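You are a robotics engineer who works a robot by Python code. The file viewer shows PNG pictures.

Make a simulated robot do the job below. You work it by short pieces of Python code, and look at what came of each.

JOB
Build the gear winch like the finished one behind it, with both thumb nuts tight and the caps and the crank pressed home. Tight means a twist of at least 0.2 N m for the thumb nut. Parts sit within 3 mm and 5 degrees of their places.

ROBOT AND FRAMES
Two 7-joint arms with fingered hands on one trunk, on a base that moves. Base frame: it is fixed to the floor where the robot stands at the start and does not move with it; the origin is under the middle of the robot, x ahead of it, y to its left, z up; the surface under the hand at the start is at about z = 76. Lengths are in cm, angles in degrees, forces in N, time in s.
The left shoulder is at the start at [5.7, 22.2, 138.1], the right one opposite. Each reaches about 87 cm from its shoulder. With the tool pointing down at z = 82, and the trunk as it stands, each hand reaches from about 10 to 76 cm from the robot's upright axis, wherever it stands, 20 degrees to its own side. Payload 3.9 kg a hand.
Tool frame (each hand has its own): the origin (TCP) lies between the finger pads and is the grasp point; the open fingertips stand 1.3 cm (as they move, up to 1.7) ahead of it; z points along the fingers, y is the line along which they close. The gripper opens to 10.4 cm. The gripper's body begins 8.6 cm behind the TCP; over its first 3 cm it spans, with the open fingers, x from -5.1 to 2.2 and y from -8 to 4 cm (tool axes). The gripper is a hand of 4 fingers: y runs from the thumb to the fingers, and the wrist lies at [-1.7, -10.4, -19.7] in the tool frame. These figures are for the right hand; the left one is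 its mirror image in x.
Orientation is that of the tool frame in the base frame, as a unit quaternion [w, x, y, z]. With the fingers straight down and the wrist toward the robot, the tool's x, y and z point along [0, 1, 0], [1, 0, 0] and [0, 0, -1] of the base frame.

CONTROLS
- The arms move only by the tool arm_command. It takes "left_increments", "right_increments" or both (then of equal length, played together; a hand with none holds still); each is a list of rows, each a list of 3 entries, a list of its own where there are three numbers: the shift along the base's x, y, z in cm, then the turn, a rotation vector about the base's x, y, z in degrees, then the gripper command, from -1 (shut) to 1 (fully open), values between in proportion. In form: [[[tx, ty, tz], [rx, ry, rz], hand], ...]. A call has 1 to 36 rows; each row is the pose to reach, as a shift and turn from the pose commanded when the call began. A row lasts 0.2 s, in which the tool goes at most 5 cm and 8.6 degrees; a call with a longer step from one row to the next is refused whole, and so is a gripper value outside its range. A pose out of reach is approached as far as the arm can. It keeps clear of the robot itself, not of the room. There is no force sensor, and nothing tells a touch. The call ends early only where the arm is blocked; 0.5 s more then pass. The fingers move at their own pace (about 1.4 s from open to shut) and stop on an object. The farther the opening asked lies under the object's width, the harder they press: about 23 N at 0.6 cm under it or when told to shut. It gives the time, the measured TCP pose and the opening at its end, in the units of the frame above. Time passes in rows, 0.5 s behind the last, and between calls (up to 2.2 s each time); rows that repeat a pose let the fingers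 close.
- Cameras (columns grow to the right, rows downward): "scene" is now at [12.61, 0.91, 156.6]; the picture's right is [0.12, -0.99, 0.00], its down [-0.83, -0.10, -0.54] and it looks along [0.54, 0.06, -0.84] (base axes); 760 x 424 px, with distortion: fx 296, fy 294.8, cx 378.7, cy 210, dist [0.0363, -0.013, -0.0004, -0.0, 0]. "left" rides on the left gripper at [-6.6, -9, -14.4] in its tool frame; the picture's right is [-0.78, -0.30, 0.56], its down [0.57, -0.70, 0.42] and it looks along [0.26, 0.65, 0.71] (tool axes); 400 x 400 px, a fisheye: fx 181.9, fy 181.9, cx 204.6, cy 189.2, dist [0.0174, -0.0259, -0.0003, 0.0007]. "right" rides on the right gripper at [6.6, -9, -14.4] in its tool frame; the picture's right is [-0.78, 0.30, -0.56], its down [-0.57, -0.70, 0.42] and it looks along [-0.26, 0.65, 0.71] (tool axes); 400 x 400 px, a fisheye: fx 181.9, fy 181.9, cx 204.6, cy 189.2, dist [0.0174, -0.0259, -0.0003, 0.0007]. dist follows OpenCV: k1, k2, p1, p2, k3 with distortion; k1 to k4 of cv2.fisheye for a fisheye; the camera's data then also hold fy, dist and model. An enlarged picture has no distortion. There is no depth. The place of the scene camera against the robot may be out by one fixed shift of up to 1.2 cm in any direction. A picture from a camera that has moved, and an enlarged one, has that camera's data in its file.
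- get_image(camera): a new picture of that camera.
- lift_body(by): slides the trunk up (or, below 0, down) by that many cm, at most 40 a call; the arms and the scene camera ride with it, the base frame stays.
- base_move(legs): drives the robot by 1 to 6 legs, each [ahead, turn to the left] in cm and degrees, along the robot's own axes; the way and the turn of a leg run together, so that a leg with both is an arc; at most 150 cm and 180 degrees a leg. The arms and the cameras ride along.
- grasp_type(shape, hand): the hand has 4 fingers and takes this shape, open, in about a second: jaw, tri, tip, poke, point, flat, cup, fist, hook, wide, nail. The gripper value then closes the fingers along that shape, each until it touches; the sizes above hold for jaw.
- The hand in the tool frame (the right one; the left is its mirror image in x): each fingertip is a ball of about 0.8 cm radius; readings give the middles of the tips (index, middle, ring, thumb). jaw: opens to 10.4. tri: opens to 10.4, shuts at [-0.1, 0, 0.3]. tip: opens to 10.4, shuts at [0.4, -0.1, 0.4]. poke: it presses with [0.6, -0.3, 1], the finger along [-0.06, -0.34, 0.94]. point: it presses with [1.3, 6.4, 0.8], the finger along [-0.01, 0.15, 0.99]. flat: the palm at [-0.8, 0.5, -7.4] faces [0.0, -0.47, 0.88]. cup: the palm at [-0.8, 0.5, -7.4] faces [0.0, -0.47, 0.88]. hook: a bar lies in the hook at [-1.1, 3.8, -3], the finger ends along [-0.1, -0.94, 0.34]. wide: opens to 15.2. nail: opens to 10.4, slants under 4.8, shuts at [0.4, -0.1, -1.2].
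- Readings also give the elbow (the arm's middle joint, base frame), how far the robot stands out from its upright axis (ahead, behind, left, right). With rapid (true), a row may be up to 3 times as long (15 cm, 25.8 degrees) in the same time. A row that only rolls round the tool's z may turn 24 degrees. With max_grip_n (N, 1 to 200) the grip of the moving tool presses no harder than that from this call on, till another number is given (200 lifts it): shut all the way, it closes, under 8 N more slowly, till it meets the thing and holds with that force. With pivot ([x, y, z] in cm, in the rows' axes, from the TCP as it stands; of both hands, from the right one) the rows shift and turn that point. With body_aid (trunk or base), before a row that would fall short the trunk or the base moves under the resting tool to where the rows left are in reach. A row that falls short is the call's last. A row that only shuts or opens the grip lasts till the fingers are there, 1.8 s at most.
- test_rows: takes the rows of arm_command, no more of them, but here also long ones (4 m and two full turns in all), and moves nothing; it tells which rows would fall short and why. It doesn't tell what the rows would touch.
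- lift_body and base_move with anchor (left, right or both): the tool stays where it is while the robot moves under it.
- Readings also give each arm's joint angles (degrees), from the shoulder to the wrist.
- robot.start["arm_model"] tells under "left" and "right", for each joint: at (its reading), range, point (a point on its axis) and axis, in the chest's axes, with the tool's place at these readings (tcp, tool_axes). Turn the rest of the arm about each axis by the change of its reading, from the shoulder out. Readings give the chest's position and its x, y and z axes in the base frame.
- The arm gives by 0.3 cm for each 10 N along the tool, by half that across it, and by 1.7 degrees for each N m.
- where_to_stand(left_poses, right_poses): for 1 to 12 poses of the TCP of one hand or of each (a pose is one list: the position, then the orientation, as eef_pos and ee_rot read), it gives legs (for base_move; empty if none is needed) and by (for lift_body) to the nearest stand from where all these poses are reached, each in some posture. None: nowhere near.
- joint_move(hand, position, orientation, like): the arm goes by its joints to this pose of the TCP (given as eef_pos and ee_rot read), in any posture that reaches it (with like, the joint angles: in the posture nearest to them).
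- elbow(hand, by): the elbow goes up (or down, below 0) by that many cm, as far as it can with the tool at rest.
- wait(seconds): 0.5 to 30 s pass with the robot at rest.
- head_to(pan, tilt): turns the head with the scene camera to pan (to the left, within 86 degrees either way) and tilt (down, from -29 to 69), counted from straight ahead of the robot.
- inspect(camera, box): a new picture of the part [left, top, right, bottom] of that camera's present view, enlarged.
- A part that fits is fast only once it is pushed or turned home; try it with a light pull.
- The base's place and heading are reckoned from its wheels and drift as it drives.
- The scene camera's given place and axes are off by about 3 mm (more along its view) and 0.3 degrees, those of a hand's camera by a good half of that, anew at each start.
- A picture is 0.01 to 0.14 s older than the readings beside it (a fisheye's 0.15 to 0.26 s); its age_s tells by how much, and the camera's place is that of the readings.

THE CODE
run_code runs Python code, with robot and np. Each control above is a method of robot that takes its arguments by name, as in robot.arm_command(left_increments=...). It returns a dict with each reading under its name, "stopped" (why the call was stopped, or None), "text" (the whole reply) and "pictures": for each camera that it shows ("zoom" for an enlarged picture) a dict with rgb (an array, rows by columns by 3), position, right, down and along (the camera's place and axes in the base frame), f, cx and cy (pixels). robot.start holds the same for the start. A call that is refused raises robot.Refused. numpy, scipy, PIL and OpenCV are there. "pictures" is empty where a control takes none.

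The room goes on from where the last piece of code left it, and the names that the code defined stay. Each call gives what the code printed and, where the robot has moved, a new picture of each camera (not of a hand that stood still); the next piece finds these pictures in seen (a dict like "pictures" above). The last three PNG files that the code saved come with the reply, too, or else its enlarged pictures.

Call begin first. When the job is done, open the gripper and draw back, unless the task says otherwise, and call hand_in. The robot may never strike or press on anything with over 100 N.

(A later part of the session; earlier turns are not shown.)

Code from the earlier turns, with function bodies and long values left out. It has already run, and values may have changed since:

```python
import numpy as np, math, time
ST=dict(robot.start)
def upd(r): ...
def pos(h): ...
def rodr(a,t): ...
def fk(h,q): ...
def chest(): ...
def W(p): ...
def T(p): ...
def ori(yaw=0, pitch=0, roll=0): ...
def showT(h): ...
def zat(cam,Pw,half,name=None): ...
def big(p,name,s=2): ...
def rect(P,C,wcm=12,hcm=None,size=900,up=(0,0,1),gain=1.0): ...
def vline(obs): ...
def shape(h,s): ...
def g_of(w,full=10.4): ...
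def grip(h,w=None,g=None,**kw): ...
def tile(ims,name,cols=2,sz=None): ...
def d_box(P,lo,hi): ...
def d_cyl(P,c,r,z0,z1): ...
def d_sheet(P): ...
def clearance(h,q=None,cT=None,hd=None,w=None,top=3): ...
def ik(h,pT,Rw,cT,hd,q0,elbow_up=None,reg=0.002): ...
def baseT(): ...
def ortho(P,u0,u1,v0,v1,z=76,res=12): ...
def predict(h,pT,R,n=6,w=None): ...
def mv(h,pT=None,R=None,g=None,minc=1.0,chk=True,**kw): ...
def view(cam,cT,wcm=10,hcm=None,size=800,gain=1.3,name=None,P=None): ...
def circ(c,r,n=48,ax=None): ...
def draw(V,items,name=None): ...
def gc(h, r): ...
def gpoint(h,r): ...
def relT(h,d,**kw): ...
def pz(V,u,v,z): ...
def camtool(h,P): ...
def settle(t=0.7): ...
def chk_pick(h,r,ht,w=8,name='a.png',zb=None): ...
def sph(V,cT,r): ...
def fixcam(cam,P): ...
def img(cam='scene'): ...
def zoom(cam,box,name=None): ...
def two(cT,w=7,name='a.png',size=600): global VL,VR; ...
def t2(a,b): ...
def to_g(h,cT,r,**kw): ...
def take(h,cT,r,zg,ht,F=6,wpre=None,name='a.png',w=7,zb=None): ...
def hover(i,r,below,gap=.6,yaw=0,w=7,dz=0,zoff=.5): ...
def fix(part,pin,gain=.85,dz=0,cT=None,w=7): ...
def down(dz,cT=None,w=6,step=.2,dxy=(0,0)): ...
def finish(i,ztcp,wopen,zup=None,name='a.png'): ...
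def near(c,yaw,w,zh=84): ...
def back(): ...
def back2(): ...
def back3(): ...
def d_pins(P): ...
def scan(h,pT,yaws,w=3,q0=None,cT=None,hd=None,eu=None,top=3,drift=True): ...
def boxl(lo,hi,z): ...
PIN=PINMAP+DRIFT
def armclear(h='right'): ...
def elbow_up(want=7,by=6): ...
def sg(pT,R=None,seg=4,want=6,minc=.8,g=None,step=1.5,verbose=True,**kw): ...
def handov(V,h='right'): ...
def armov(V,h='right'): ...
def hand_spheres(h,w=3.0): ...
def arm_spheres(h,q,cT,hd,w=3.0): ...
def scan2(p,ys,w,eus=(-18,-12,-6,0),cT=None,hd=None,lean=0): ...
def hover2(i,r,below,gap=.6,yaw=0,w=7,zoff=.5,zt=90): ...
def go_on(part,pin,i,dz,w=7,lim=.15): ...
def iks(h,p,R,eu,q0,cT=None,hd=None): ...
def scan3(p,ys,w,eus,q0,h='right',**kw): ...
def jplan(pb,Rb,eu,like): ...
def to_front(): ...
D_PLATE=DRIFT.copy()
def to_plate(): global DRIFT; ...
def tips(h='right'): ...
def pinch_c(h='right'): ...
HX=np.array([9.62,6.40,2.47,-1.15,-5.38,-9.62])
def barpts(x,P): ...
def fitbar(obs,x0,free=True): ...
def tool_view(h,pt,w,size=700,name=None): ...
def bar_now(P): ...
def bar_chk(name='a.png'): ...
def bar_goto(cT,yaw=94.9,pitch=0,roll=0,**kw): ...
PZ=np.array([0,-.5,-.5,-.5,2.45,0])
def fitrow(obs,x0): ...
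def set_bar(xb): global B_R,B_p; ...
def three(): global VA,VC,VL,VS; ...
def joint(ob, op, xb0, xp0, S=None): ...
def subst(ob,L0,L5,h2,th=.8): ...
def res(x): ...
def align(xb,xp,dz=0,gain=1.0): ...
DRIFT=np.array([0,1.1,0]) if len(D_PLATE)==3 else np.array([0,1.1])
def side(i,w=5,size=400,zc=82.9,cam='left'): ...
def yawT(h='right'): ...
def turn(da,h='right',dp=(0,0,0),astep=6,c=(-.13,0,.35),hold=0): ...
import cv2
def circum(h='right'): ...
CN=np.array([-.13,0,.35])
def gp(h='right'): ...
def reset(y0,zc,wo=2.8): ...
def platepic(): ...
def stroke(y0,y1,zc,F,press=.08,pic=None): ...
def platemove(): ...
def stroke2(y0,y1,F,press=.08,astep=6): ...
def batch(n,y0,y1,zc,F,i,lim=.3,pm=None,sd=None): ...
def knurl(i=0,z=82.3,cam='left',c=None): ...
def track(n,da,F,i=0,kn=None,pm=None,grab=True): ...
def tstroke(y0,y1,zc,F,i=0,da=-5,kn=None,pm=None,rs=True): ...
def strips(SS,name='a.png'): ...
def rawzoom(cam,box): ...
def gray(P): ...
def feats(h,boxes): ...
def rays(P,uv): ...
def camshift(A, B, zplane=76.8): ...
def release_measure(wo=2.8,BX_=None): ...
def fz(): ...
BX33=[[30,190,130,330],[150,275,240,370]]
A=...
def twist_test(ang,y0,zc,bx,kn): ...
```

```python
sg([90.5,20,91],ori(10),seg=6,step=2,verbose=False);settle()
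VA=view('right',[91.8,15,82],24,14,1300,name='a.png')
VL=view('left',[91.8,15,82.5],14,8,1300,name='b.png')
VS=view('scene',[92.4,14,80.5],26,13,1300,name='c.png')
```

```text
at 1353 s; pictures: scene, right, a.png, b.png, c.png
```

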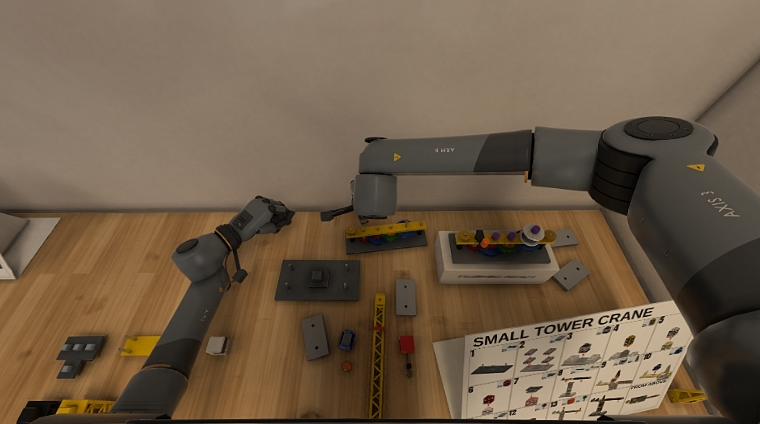

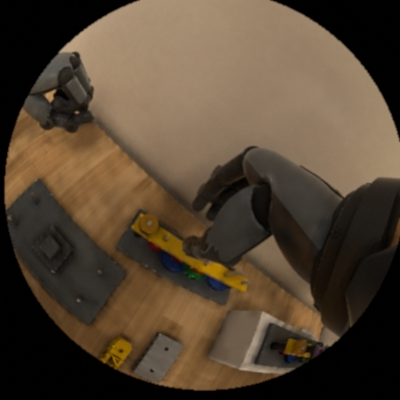

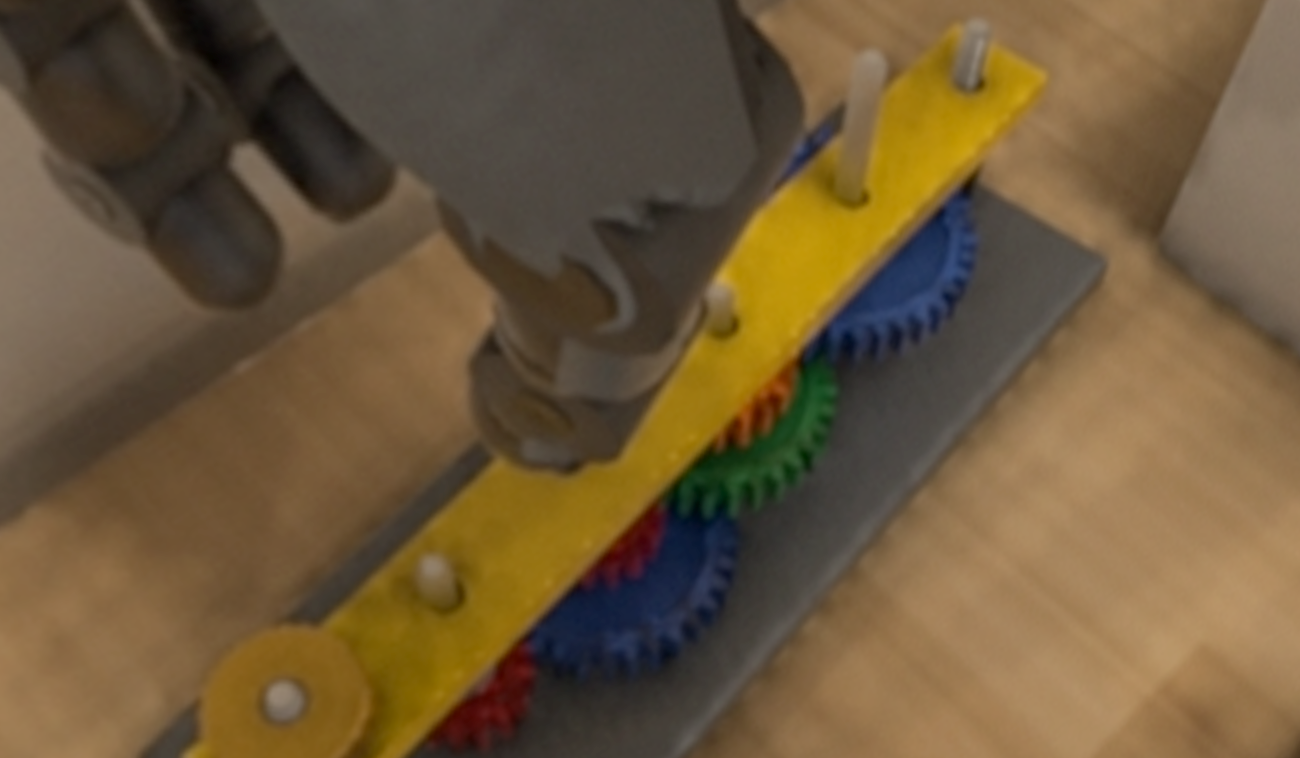

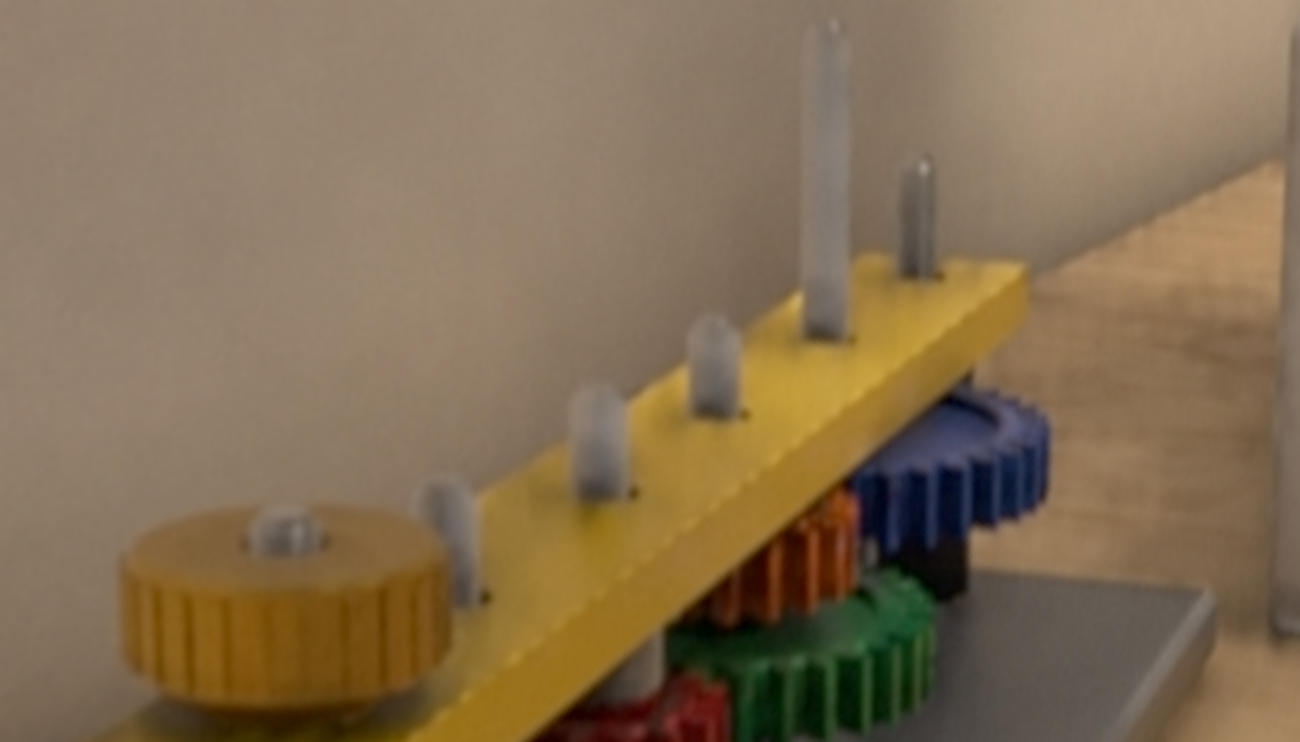

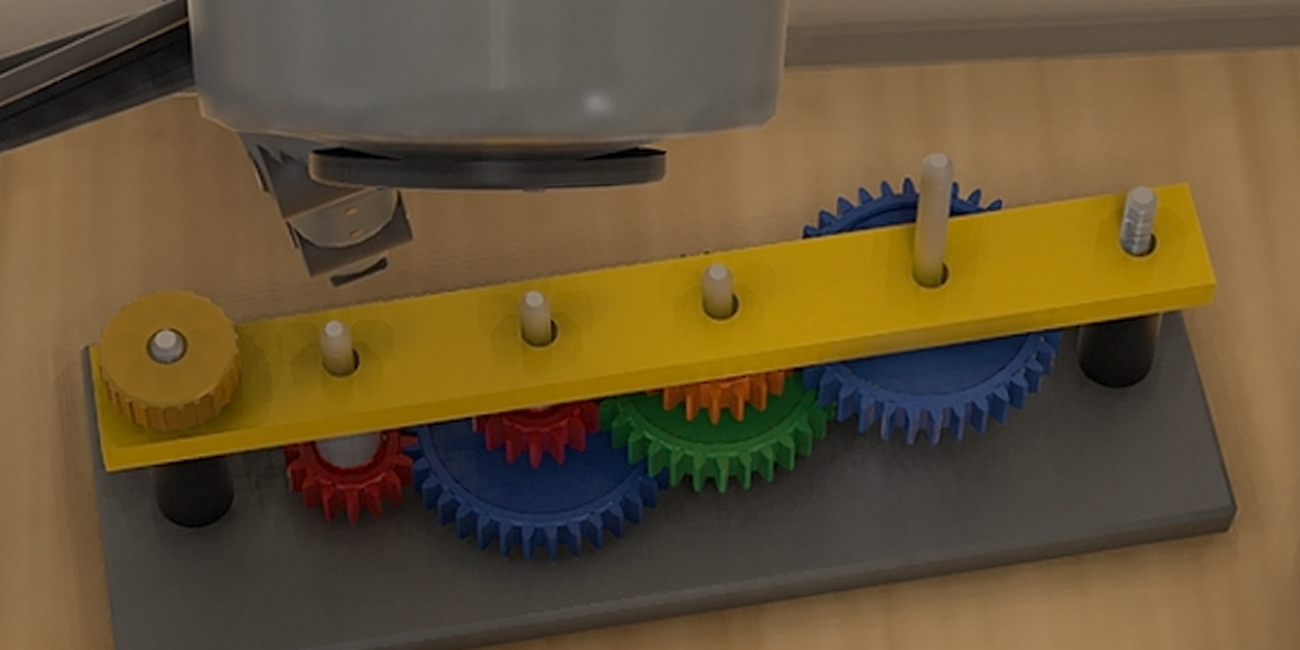

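```python
obp=[(VA,[HX[0],0,0],(284,697)),(VA,[HX[1],0,-.5],(433,567)),(VA,[HX[3],0,-.5],(721,292)),(VA,[HX[4],0,2.45],(873,61)),(VA,[HX[5],0,0],(978,27)),
(VL,[HX[0],0,0],(286,511)),(VL,[HX[1],0,-.5],(448,482)),(VL,[HX[2],0,-.5],(598,388)),(VL,[HX[3],0,-.5],(713,317)),(VL,[HX[4],0,2.45],(826,22)),(VL,[HX[5],0,0],(918,157))]
xp=fitrow(obp,[92,14,83.1,97])
PIN_old=PIN.copy();PIN=np.array([barpts(xp,[HX[i],0,PZ[i]]) for i in range(6)]);print(PIN)
AX=np.array([PIN[0][0],PIN[0][1],82.6])
grip('right',3.4)
R=ori(28);sg(np.array([AX[0],AX[1],86])-T(R.apply(CN)),R,seg=6,step=1.5,verbose=False);settle()
relT('right',np.array([AX[0],AX[1],83.9])-gp(),step=.7);settle();V=view('right',[AX[0],AX[1],82.85],7,7,600);g=gp()
draw(V,[(circ([g[0],g[1],82.85],1.3),(0,255,0))],'a.png')
```

```text
row [91.89 14.14 83.16 97.51] rms 3.46 [-6.  1. -2.  2.  1. -1.  4. -8.  6.  0.  3.  4. -2. -2.  1. -0. -0.  2. -0. -4. -3.  5.]
[[90.63 23.67 83.16]
 [91.05 20.48 82.66]
 [91.56 16.59 82.66]
 [92.04 13.   82.66]
 [92.59  8.8  85.61]
 [93.14  4.6  83.16]]
at 1357 s; pictures: scene, right, a.png
```

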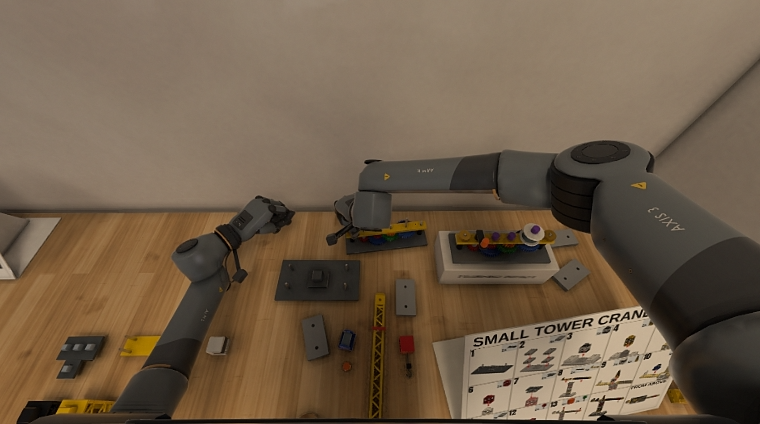

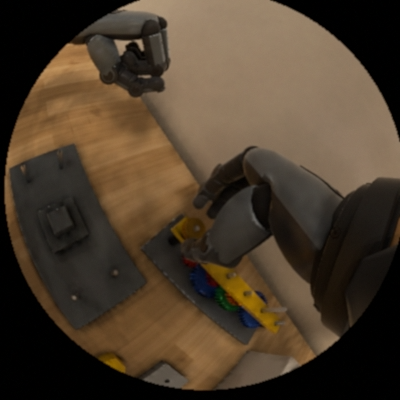

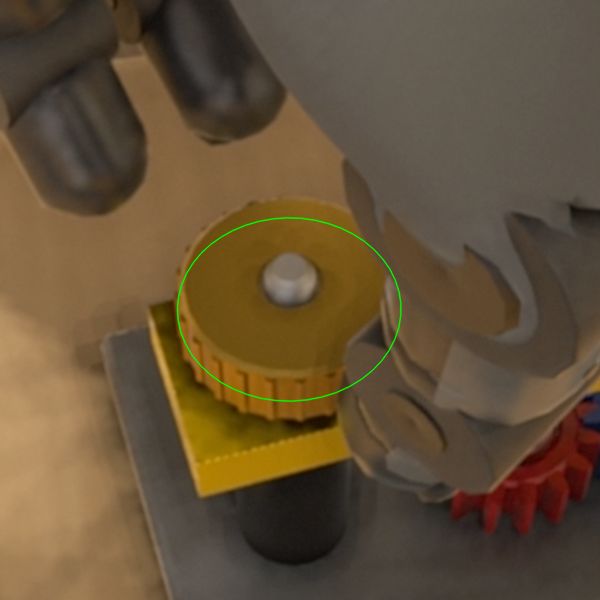

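```python
c=pz(V,290,283,82.9);print(c,AX);AX[:2]=(c[:2]+AX[:2])/2
relT('right',np.array([AX[0],AX[1],82.65])-gp(),step=.4);settle()
grip('right',g=-1,max_grip_n=8);settle();c,r=circum();print(c,r);AX[:2]=.5*AX[:2]+.5*c[:2]
strips([twist_test(a,28,82.62,BX33,lambda:knurl(0,c=[AX[0],AX[1],82.3])) for a in (21,)])
relT('right',[0,0,9],step=1.5);settle()
```

```text
[90.85 23.75 82.9 ] [90.63 23.67 82.6 ]
[90.44 23.73 82.48] 1.9518109837327424
springback [-0.2  -0.03 -0.32] [ 0.06 -0.06  0.  ] 76 0.86 reading -0.41 => torque 0.19
  ang 21 open 1.34 thumbx -0.26 circ [90.54 23.67 82.62]
at 1374 s; pictures: scene, right, a.png
```

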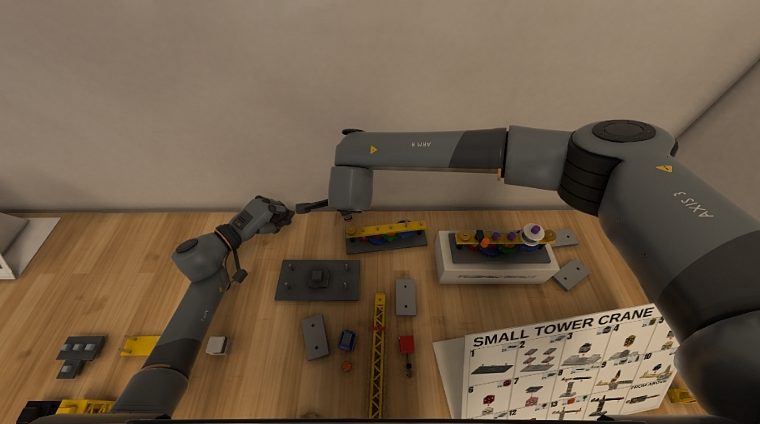

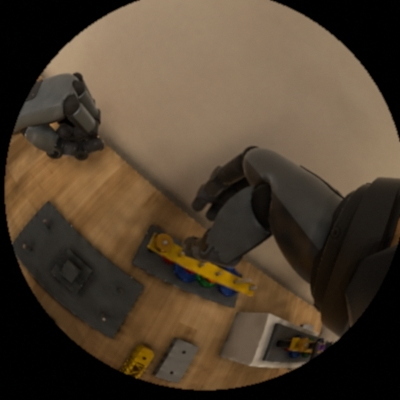

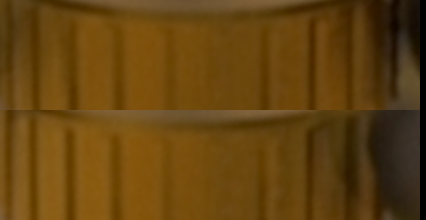

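```python
def to_near(yaw=-20):
    global DRIFT
    sg([88,15,100],ori(yaw),seg=7,step=3,verbose=False)
    upd(robot.lift_body(by=5));upd(robot.base_move(legs=[[-22,0]]));print(baseT());showT('right')
    DRIFT=D_PLATE*0
def from_near(yaw=-20):
    global DRIFT
    sg([66,15,105],ori(yaw),seg=6,step=2.5)
    DRIFT=D_PLATE.copy()
    upd(robot.base_move(legs=[[22,0]]));print(baseT());upd(robot.lift_body(by=-5));showT('left');showT('right')
grip('right',3.6)
to_near()
sg([50,14,98],ori(-20),seg=6,step=2.5);sg([40,11.7,86],ori(-20),seg=5,step=2);settle();showT('right')
V=view('right',[39.9,11.7,77.2],12,12,800,name='a.png')
```

```text
[14.39 15.5   0.6 ]
right T [ 65.38  15.15 104.88] ypr [-19.78   0.5   -0.12] open 3.45 J [73.6, 38.7, -78.0, 102.6, -137.2, 88.8, -78.3] elbowT [ 50.67 -15.66 133.56] chestT [ 14.22  15.52 136.61]
arm-sheet [21.4, 20.5, 20.2] [(9.8, 'sheet', 'hand10'), (21.8, 'stand', 'hand1'), (30.9, 'ped', 'hand4')]
arm-sheet [19.3, 18.4, 17.6, 16.6] [(11.0, 'sheet', 'hand4'), (14.3, 'stand', 'hand1'), (35.1, 'model', 'elbow')]
right T [40.06 11.83 86.21] ypr [-20.19  -0.19   0.31] open 3.48 J [70.9, 13.3, -119.0, 112.0, -148.0, 92.7, -25.1] elbowT [ 50.07  -5.13 126.07] chestT [ 14.41  15.56 136.55]
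at 1387 s; pictures: scene, right, left, a.png
```

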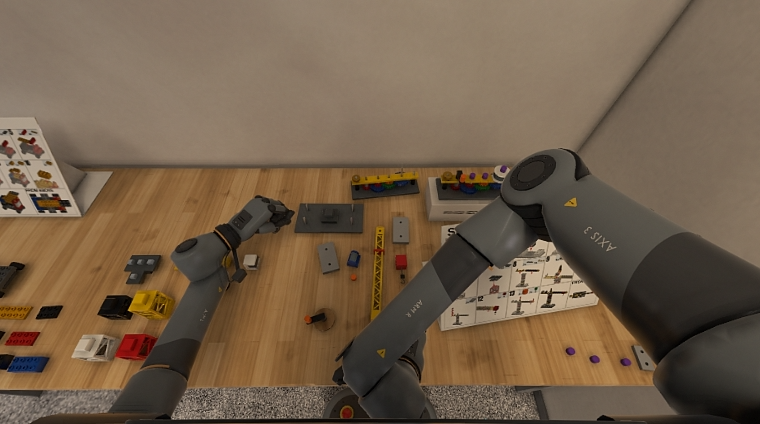

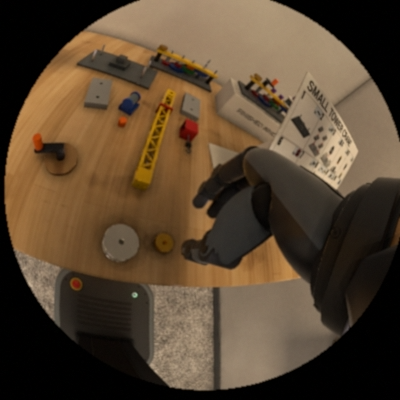

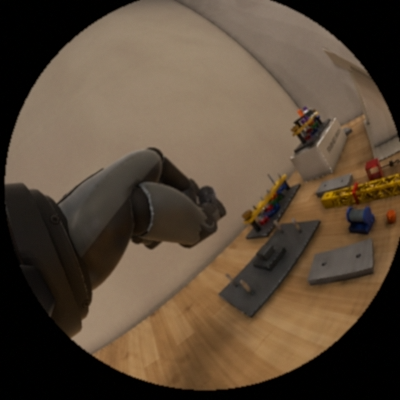

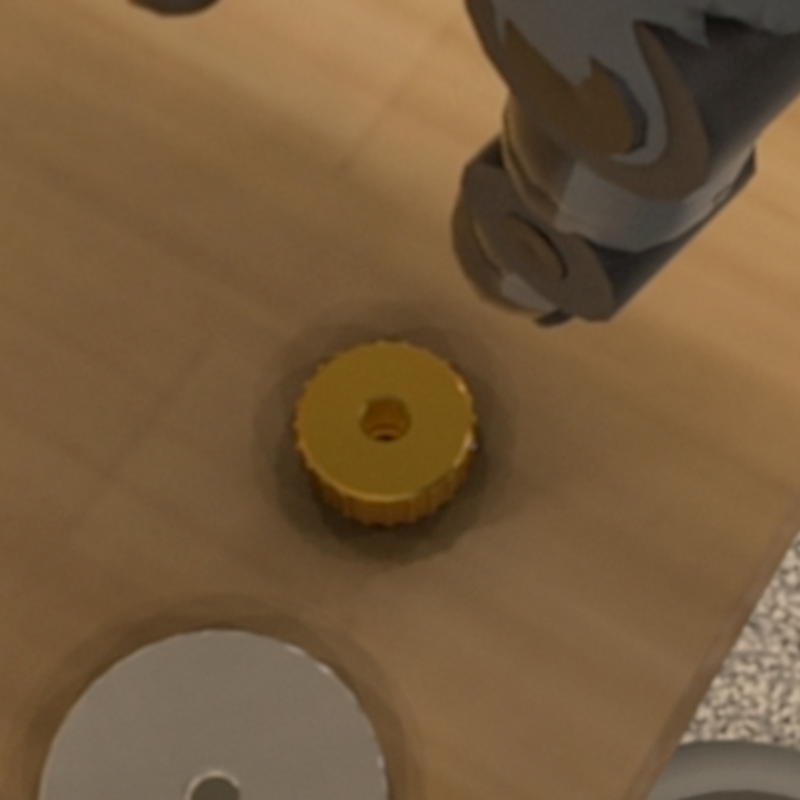

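```python
N1=pz(V,385,419,77.35);DR=pz(V,215,793,79.0);print(N1,DR)
R=ori(-15);sg(np.array([N1[0],N1[1],81])-T(R.apply(CN)),R,seg=6,step=1.2);settle()
to_g('right',[N1[0],N1[1],78.6],1.3,step=.8);settle();showT('right')
V=chk_pick('right',1.3,1.35,9)
```

```text
[39.86 12.14 77.35] [38.37 18.23 79.  ]
arm-sheet [14.8] [(10.3, 'sheet', 'hand10'), (12.2, 'stand', 'hand4'), (34.3, 'model', 'elbow')]
right T [39.71 12.31 78.85] ypr [-15.23   0.01  -0.16] open 3.48 J [64.1, 7.2, -125.5, 98.8, -154.4, 85.4, -27.2] elbowT [ 47.93  -2.97 122.03] chestT [ 14.39  15.59 136.55]
gpoint [39.78 12.14 78.5 ] px [399.5  378.81]
at 1391 s; pictures: scene, right, a.png
```

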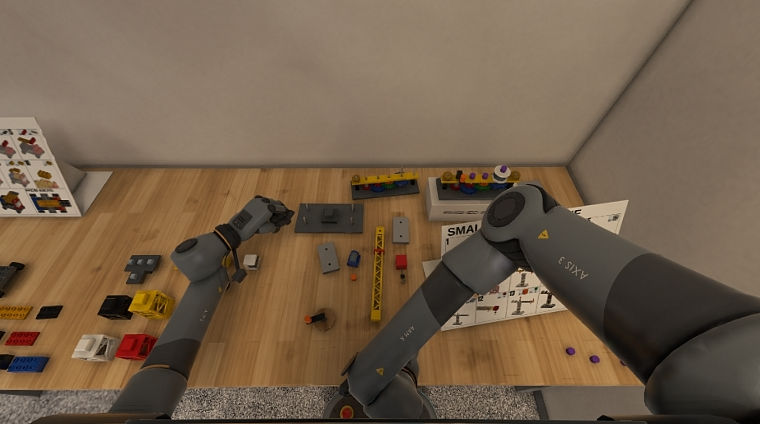

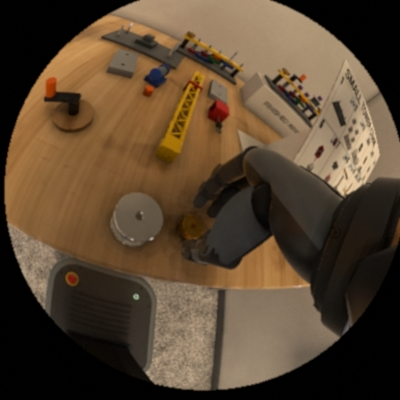

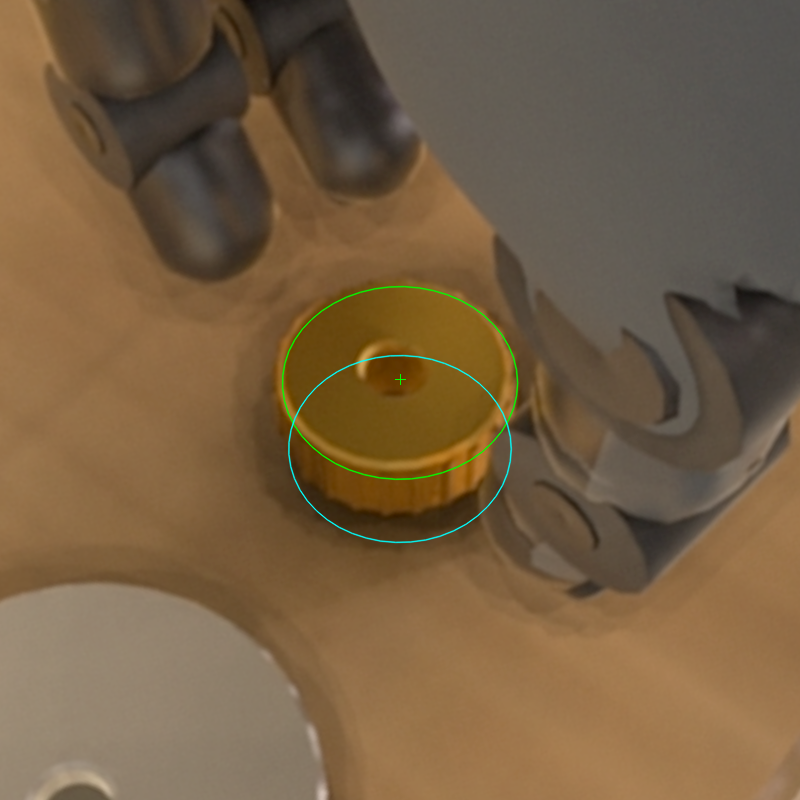

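```python
N1=pz(V,394,367,77.4);print(N1)
take('right',N1,1.3,77.05,1.35,F=8,wpre=3.2,name='a.png',w=7)
relT('right',[0,0,3],step=.7);settle();print(ST['right_opening'],ST['right_fingertips'])
assert 1.4<ST['right_opening']<2.2
sg([42,13,92],ori(-18),seg=6,step=2,verbose=False);sg([52,14.5,100],ori(-20),seg=6,step=2.5,verbose=False)
from_near();print(ST['right_opening'])
for y in (60,40,20,0,-30,-60): 
    q,e,ez,cT,hd=iks('right',[93.1,4.6,83],ori(y),126,np.array(ST['right_joint angles']));print(y,round(ez,1),round(e,2),np.round(q),clearance('right',q,cT,hd,3,4))
```

```text
[39.9  12.08 77.4 ]
residual [ 0.11 -0.   -0.1 ]
residual [ 0.07 -0.01 -0.02]
gpoint [39.83 12.09 77.07] px [399.5  371.32]
open 1.87 [[0.84, 1.64, 0.43], [-1.05, 1.46, 0.44], [-2.94, -0.75, -6.18], [0.05, -2.03, 0.34]]
gpoint [39.82 12.09 77.06] px [399.5 371.3]
1.69 [[0.86, 1.5, 0.49], [-1.05, 1.46, 0.44], [-3.06, -0.49, -6.39], [0.05, -2.03, 0.34]]
arm-sheet [23.4, 22.6, 22.8] [(11.2, 'sheet', 'hand10'), (24.8, 'model', 'hand4'), (25.7, 'ped', 'hand1')]
[36.6  15.86  0.6 ]
left T [92.33 40.42 86.5 ] ypr [-38.97  45.23   0.18] open 0.0 J [-1.4, 18.5, 0.0, 65.2, -57.8, 49.1, 63.8] elbowT [ 45.54  47.37 104.58] chestT [ 36.45  15.73 131.75]
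right T [ 87.98  15.34 100.14] ypr [-20.1    0.09  -0.07] open 1.74 J [95.1, 36.7, -100.4, 99.8, -121.3, 74.6, -66.8] elbowT [ 74.46 -11.42 137.79] chestT [ 36.45  15.73 131.75]
1.74
60 132.5 0.02 [  87.   36. -130.   73. -162.  -12.  -96.] [(1.1, 'ped', 'hand12'), (4.3, 'model', 'hand18'), (4.8, 'back', 'hand9'), (19.6, 'sheet', 'hand19')]
40 132.2 0.03 [  85.   39. -129.   75. -119.   -0. -127.] [(1.0, 'ped', 'hand12'), (3.6, 'model', 'hand17'), (4.8, 'back', 'hand9'), (19.2, 'sheet', 'hand19')]
20 126.0 0.0 [  66.   49.  -97.   83. -139.   28. -116.] [(1.6, 'ped', 'hand12'), (3.5, 'model', 'hand16'), (5.3, 'back', 'hand9'), (16.8, 'sheet', 'elbow')]
0 126.0 0.0 [  68.   45.  -98.   85. -146.   45.  -90.] [(2.7, 'ped', 'hand12'), (4.1, 'model', 'hand16'), (5.8, 'back', 'hand6'), (17.5, 'sheet', 'elbow')]
-30 126.0 0.0 [  72.   35. -102.   79. -138.   63.  -66.] [(2.4, 'ped', 'hand11'), (5.8, 'back', 'hand5'), (5.9, 'model', 'hand16'), (19.1, 'sheet', 'hand21')]
-60 126.0 0.0 [  76.   24. -108.   64. -118.   73.  -49.] [(1.8, 'ped', 'hand10'), (5.4, 'model', 'hand9'), (6.7, 'back', 'hand5'), (20.1, 'stand', 'hand11')]
at 1409 s; pictures: scene, right, left, a.png
```

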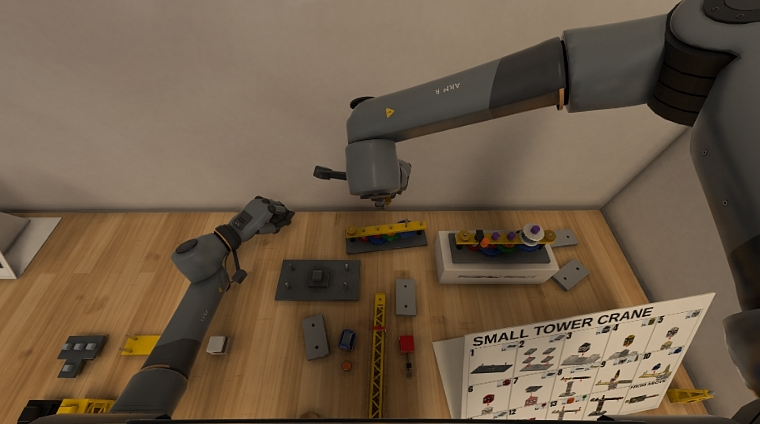

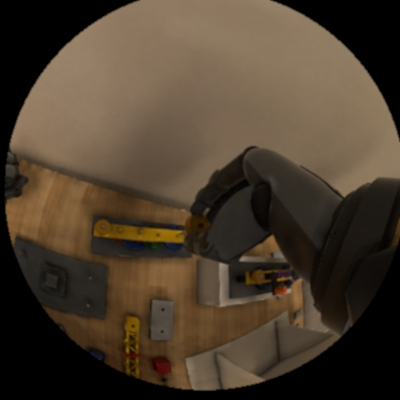

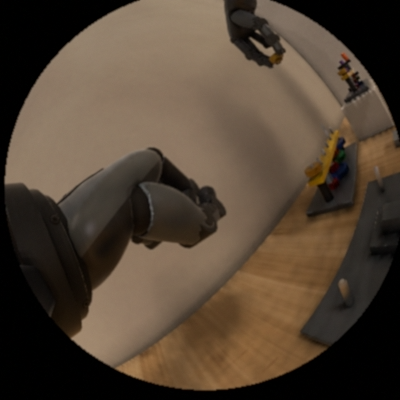

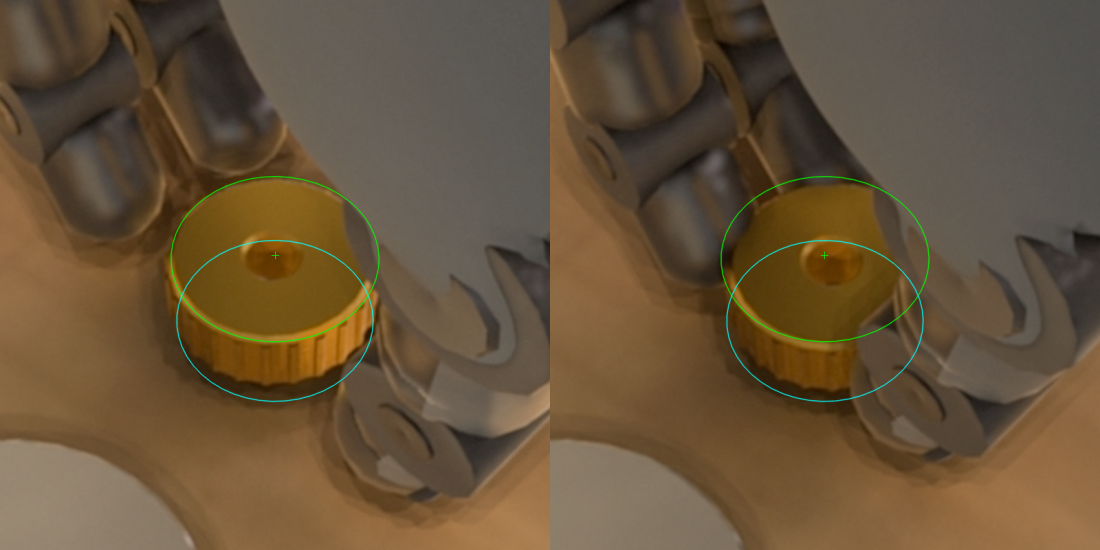

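```python
hover2(5,1.3,0.95,gap=.7,yaw=5,w=7,zoff=.6,zt=92)
```

```text
right T [93.1   4.61 85.18] ypr [ 4.9  -0.18 -0.14] open 1.77 J [79.5, 44.6, -111.0, 88.2, -142.1, 38.4, -85.9] elbowT [ 72.2  -17.58 130.89] chestT [ 36.5   15.82 131.79]
[(3.2, 'ped', 'hand12'), (5.2, 'model', 'hand16'), (6.1, 'back', 'hand9')]
cams [75.53 45.84 90.37] [83.71 10.25 99.71]
at 1416 s; pictures: scene, right, a.png
```

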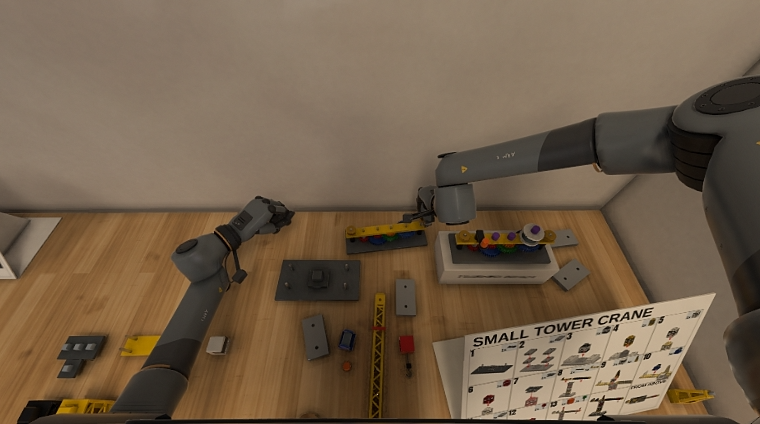

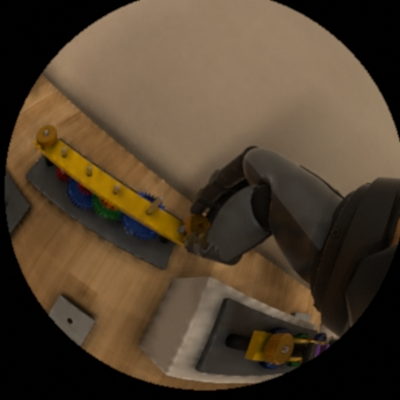

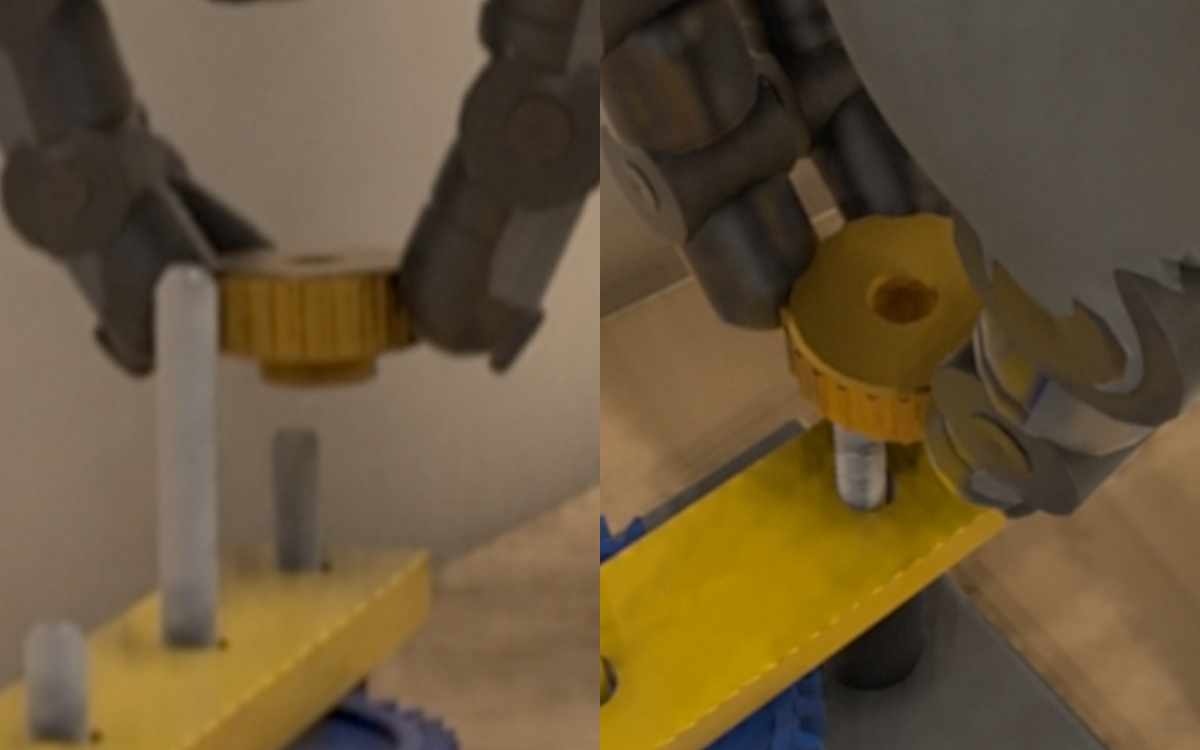

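```python
top,e1=t2((316,260),(902,299));pb,e2=t2((297,568),(861,492));print(top,e1,pb,e2)
fix(top,pb,gain=.9,dz=-.2,cT=PIN[5]+[0,0,.3],w=6)
```

```text
[93.06  4.53 85.15] 0.1 [93.02  5.16 81.61] 0.09
offset [-0.04  0.63  0.  ]
moved [-0.03  0.58 -0.2 ]
cams [75.53 45.84 90.37] [83.73 10.73 99.39]
at 1418 s; pictures: scene, right, a.png
```

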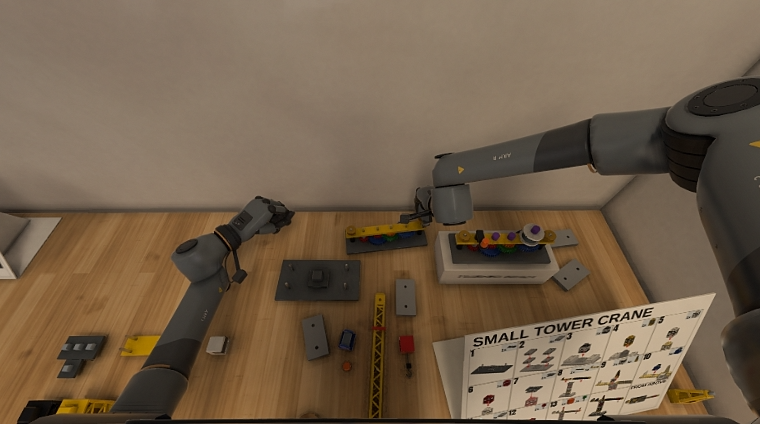

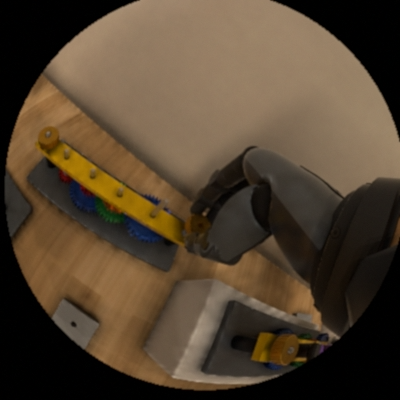

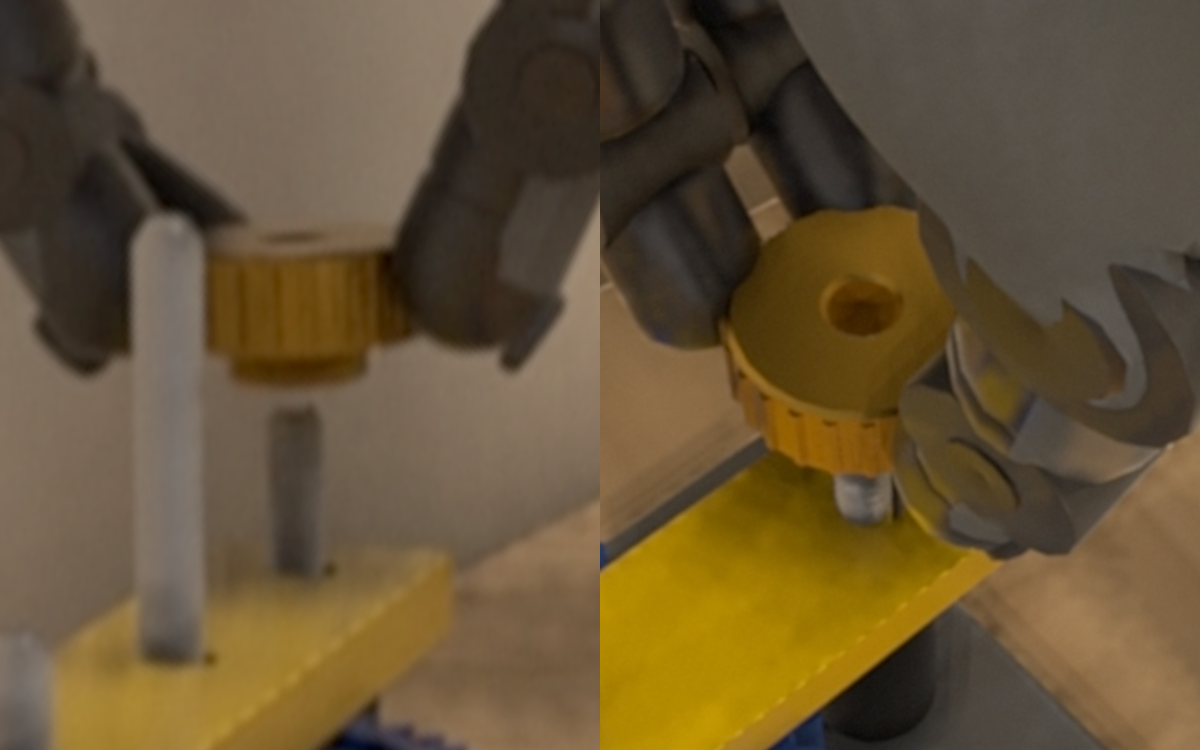

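```python
PIN[5][:2]=[93.02,5.16]
def side5(w=5,size=400): return view('left',[93.02,5.16,82.9],w,w,size)
Vs=[];z0=T(pos('right'))[2];tot=0
for dz in (.7,.6,.25,.2):
    relT('right',[0.02 if tot==0 else 0,0,-dz],step=.12);tot+=dz;settle();print(tot,round(T(pos('right'))[2]-z0,2),T(pos('right')),ST['right_opening']);Vs.append(side5())
tile(Vs,'a.png',4,400)
```

```text
0.7 -0.77 [93.09  5.18 84.21] 1.81
1.2999999999999998 -1.29 [93.17  5.32 83.69] 1.7
1.5499999999999998 -1.52 [93.03  5.35 83.46] 1.69
1.7499999999999998 -1.52 [93.13  5.29 83.46] 1.7
at 1425 s; pictures: scene, right, a.png
```

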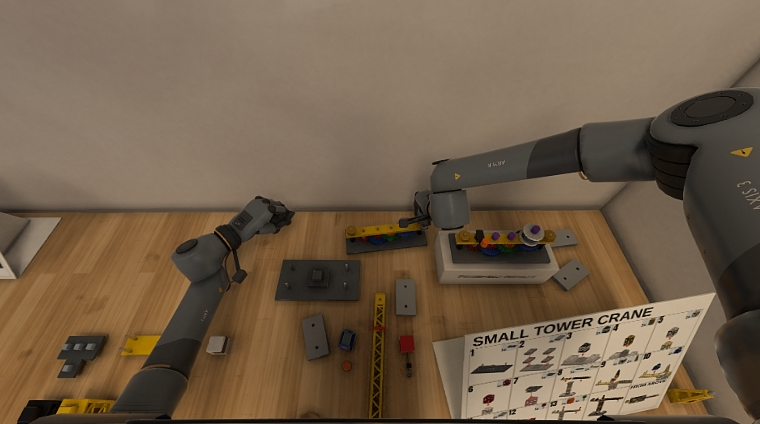

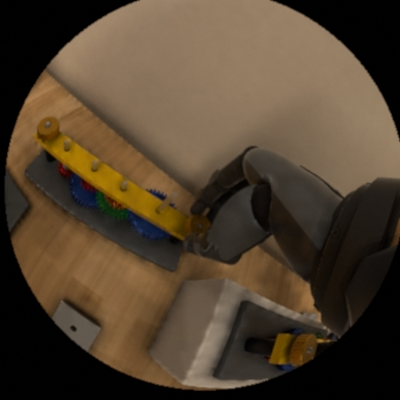

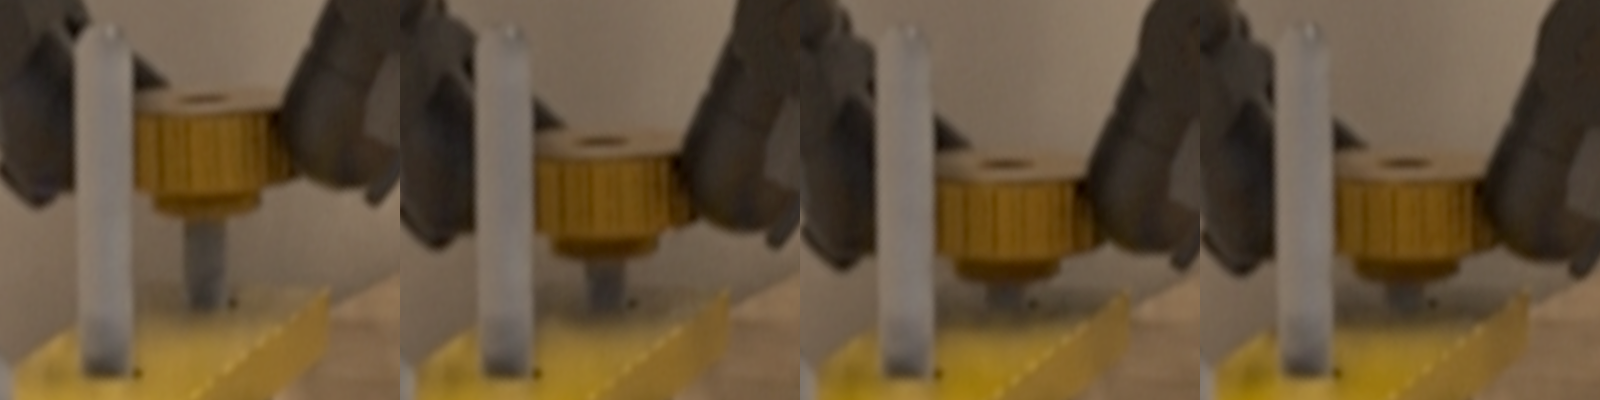

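```python
def platepic():
    V=view('left',[90.3,25,81.2],6,6,300);return cv2.cvtColor(V['rgb'].astype(np.uint8),cv2.COLOR_RGB2GRAY).astype(np.float32)
TP=platepic()[90:210,90:210].copy()
def platemove():
    m=cv2.matchTemplate(platepic(),TP,cv2.TM_CCOEFF_NORMED);_,s,_,l=cv2.minMaxLoc(m);return (np.array(l)-[90,90])/50,round(s,2)
print(predict('right',T(pos('right')),ori(-48)),predict('right',T(pos('right'))+[0,0,-.4],ori(13)))
c0,r=circum();turn(-48-yawT());settle();c1,r=circum();print(c0,c1,platemove());showT('right');AX=(c0+c1)/2
view('left',[93,5.2,84],11,9,700,name='b.png');view('right',[92.8,6.5,84],11,9,700,name='c.png')
reset(13,83.0)
batch(3,13,-48,83.0,8,5,sd=side5)
```

```text
(((2.7, 'ped', 'hand10'), 0.0), 0.0, array([  72.,   30., -100.,   71., -131.,   73.,  -57.])) (((2.9, 'ped', 'hand12'), 0.0), 0.0, array([  78.,   42., -113.,   84., -144.,   31.,  -90.]))
[93.05  5.22 83.08] [92.86  5.41 83.07] (array([0., 0.]), 0.97)
right T [92.95  5.29 83.41] ypr [-48.  -0.   0.] open 1.63 J [71.1, 29.9, -98.9, 71.7, -131.7, 73.5, -56.7] elbowT [ 73.02 -11.94 124.74] chestT [ 36.44  15.94 131.71]
ax [92.94  5.46 83.  ] [92.96  5.32 82.93] r 1.91 1.83 yaw -48.1 dx [-0.07  0.   -0.14] x [ 0.77 -1.09 -0.12] plate [0. 0.] 1.0
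ax [93.    5.36 82.88] [93.    5.42 82.76] r 1.88 1.82 yaw -48.0 dx [-0.01  0.    0.  ] x [ 0.78 -1.1   0.02] plate [0. 0.] 1.0
ax [92.86  5.28 82.86] [93.11  5.28 82.82] r 1.92 1.81 yaw -48.1 dx [0.   0.   0.04] x [ 0.85 -1.09 -0.03] plate [0. 0.] 1.0
at 1461 s; pictures: scene, right, b.png, c.png, a.png
```

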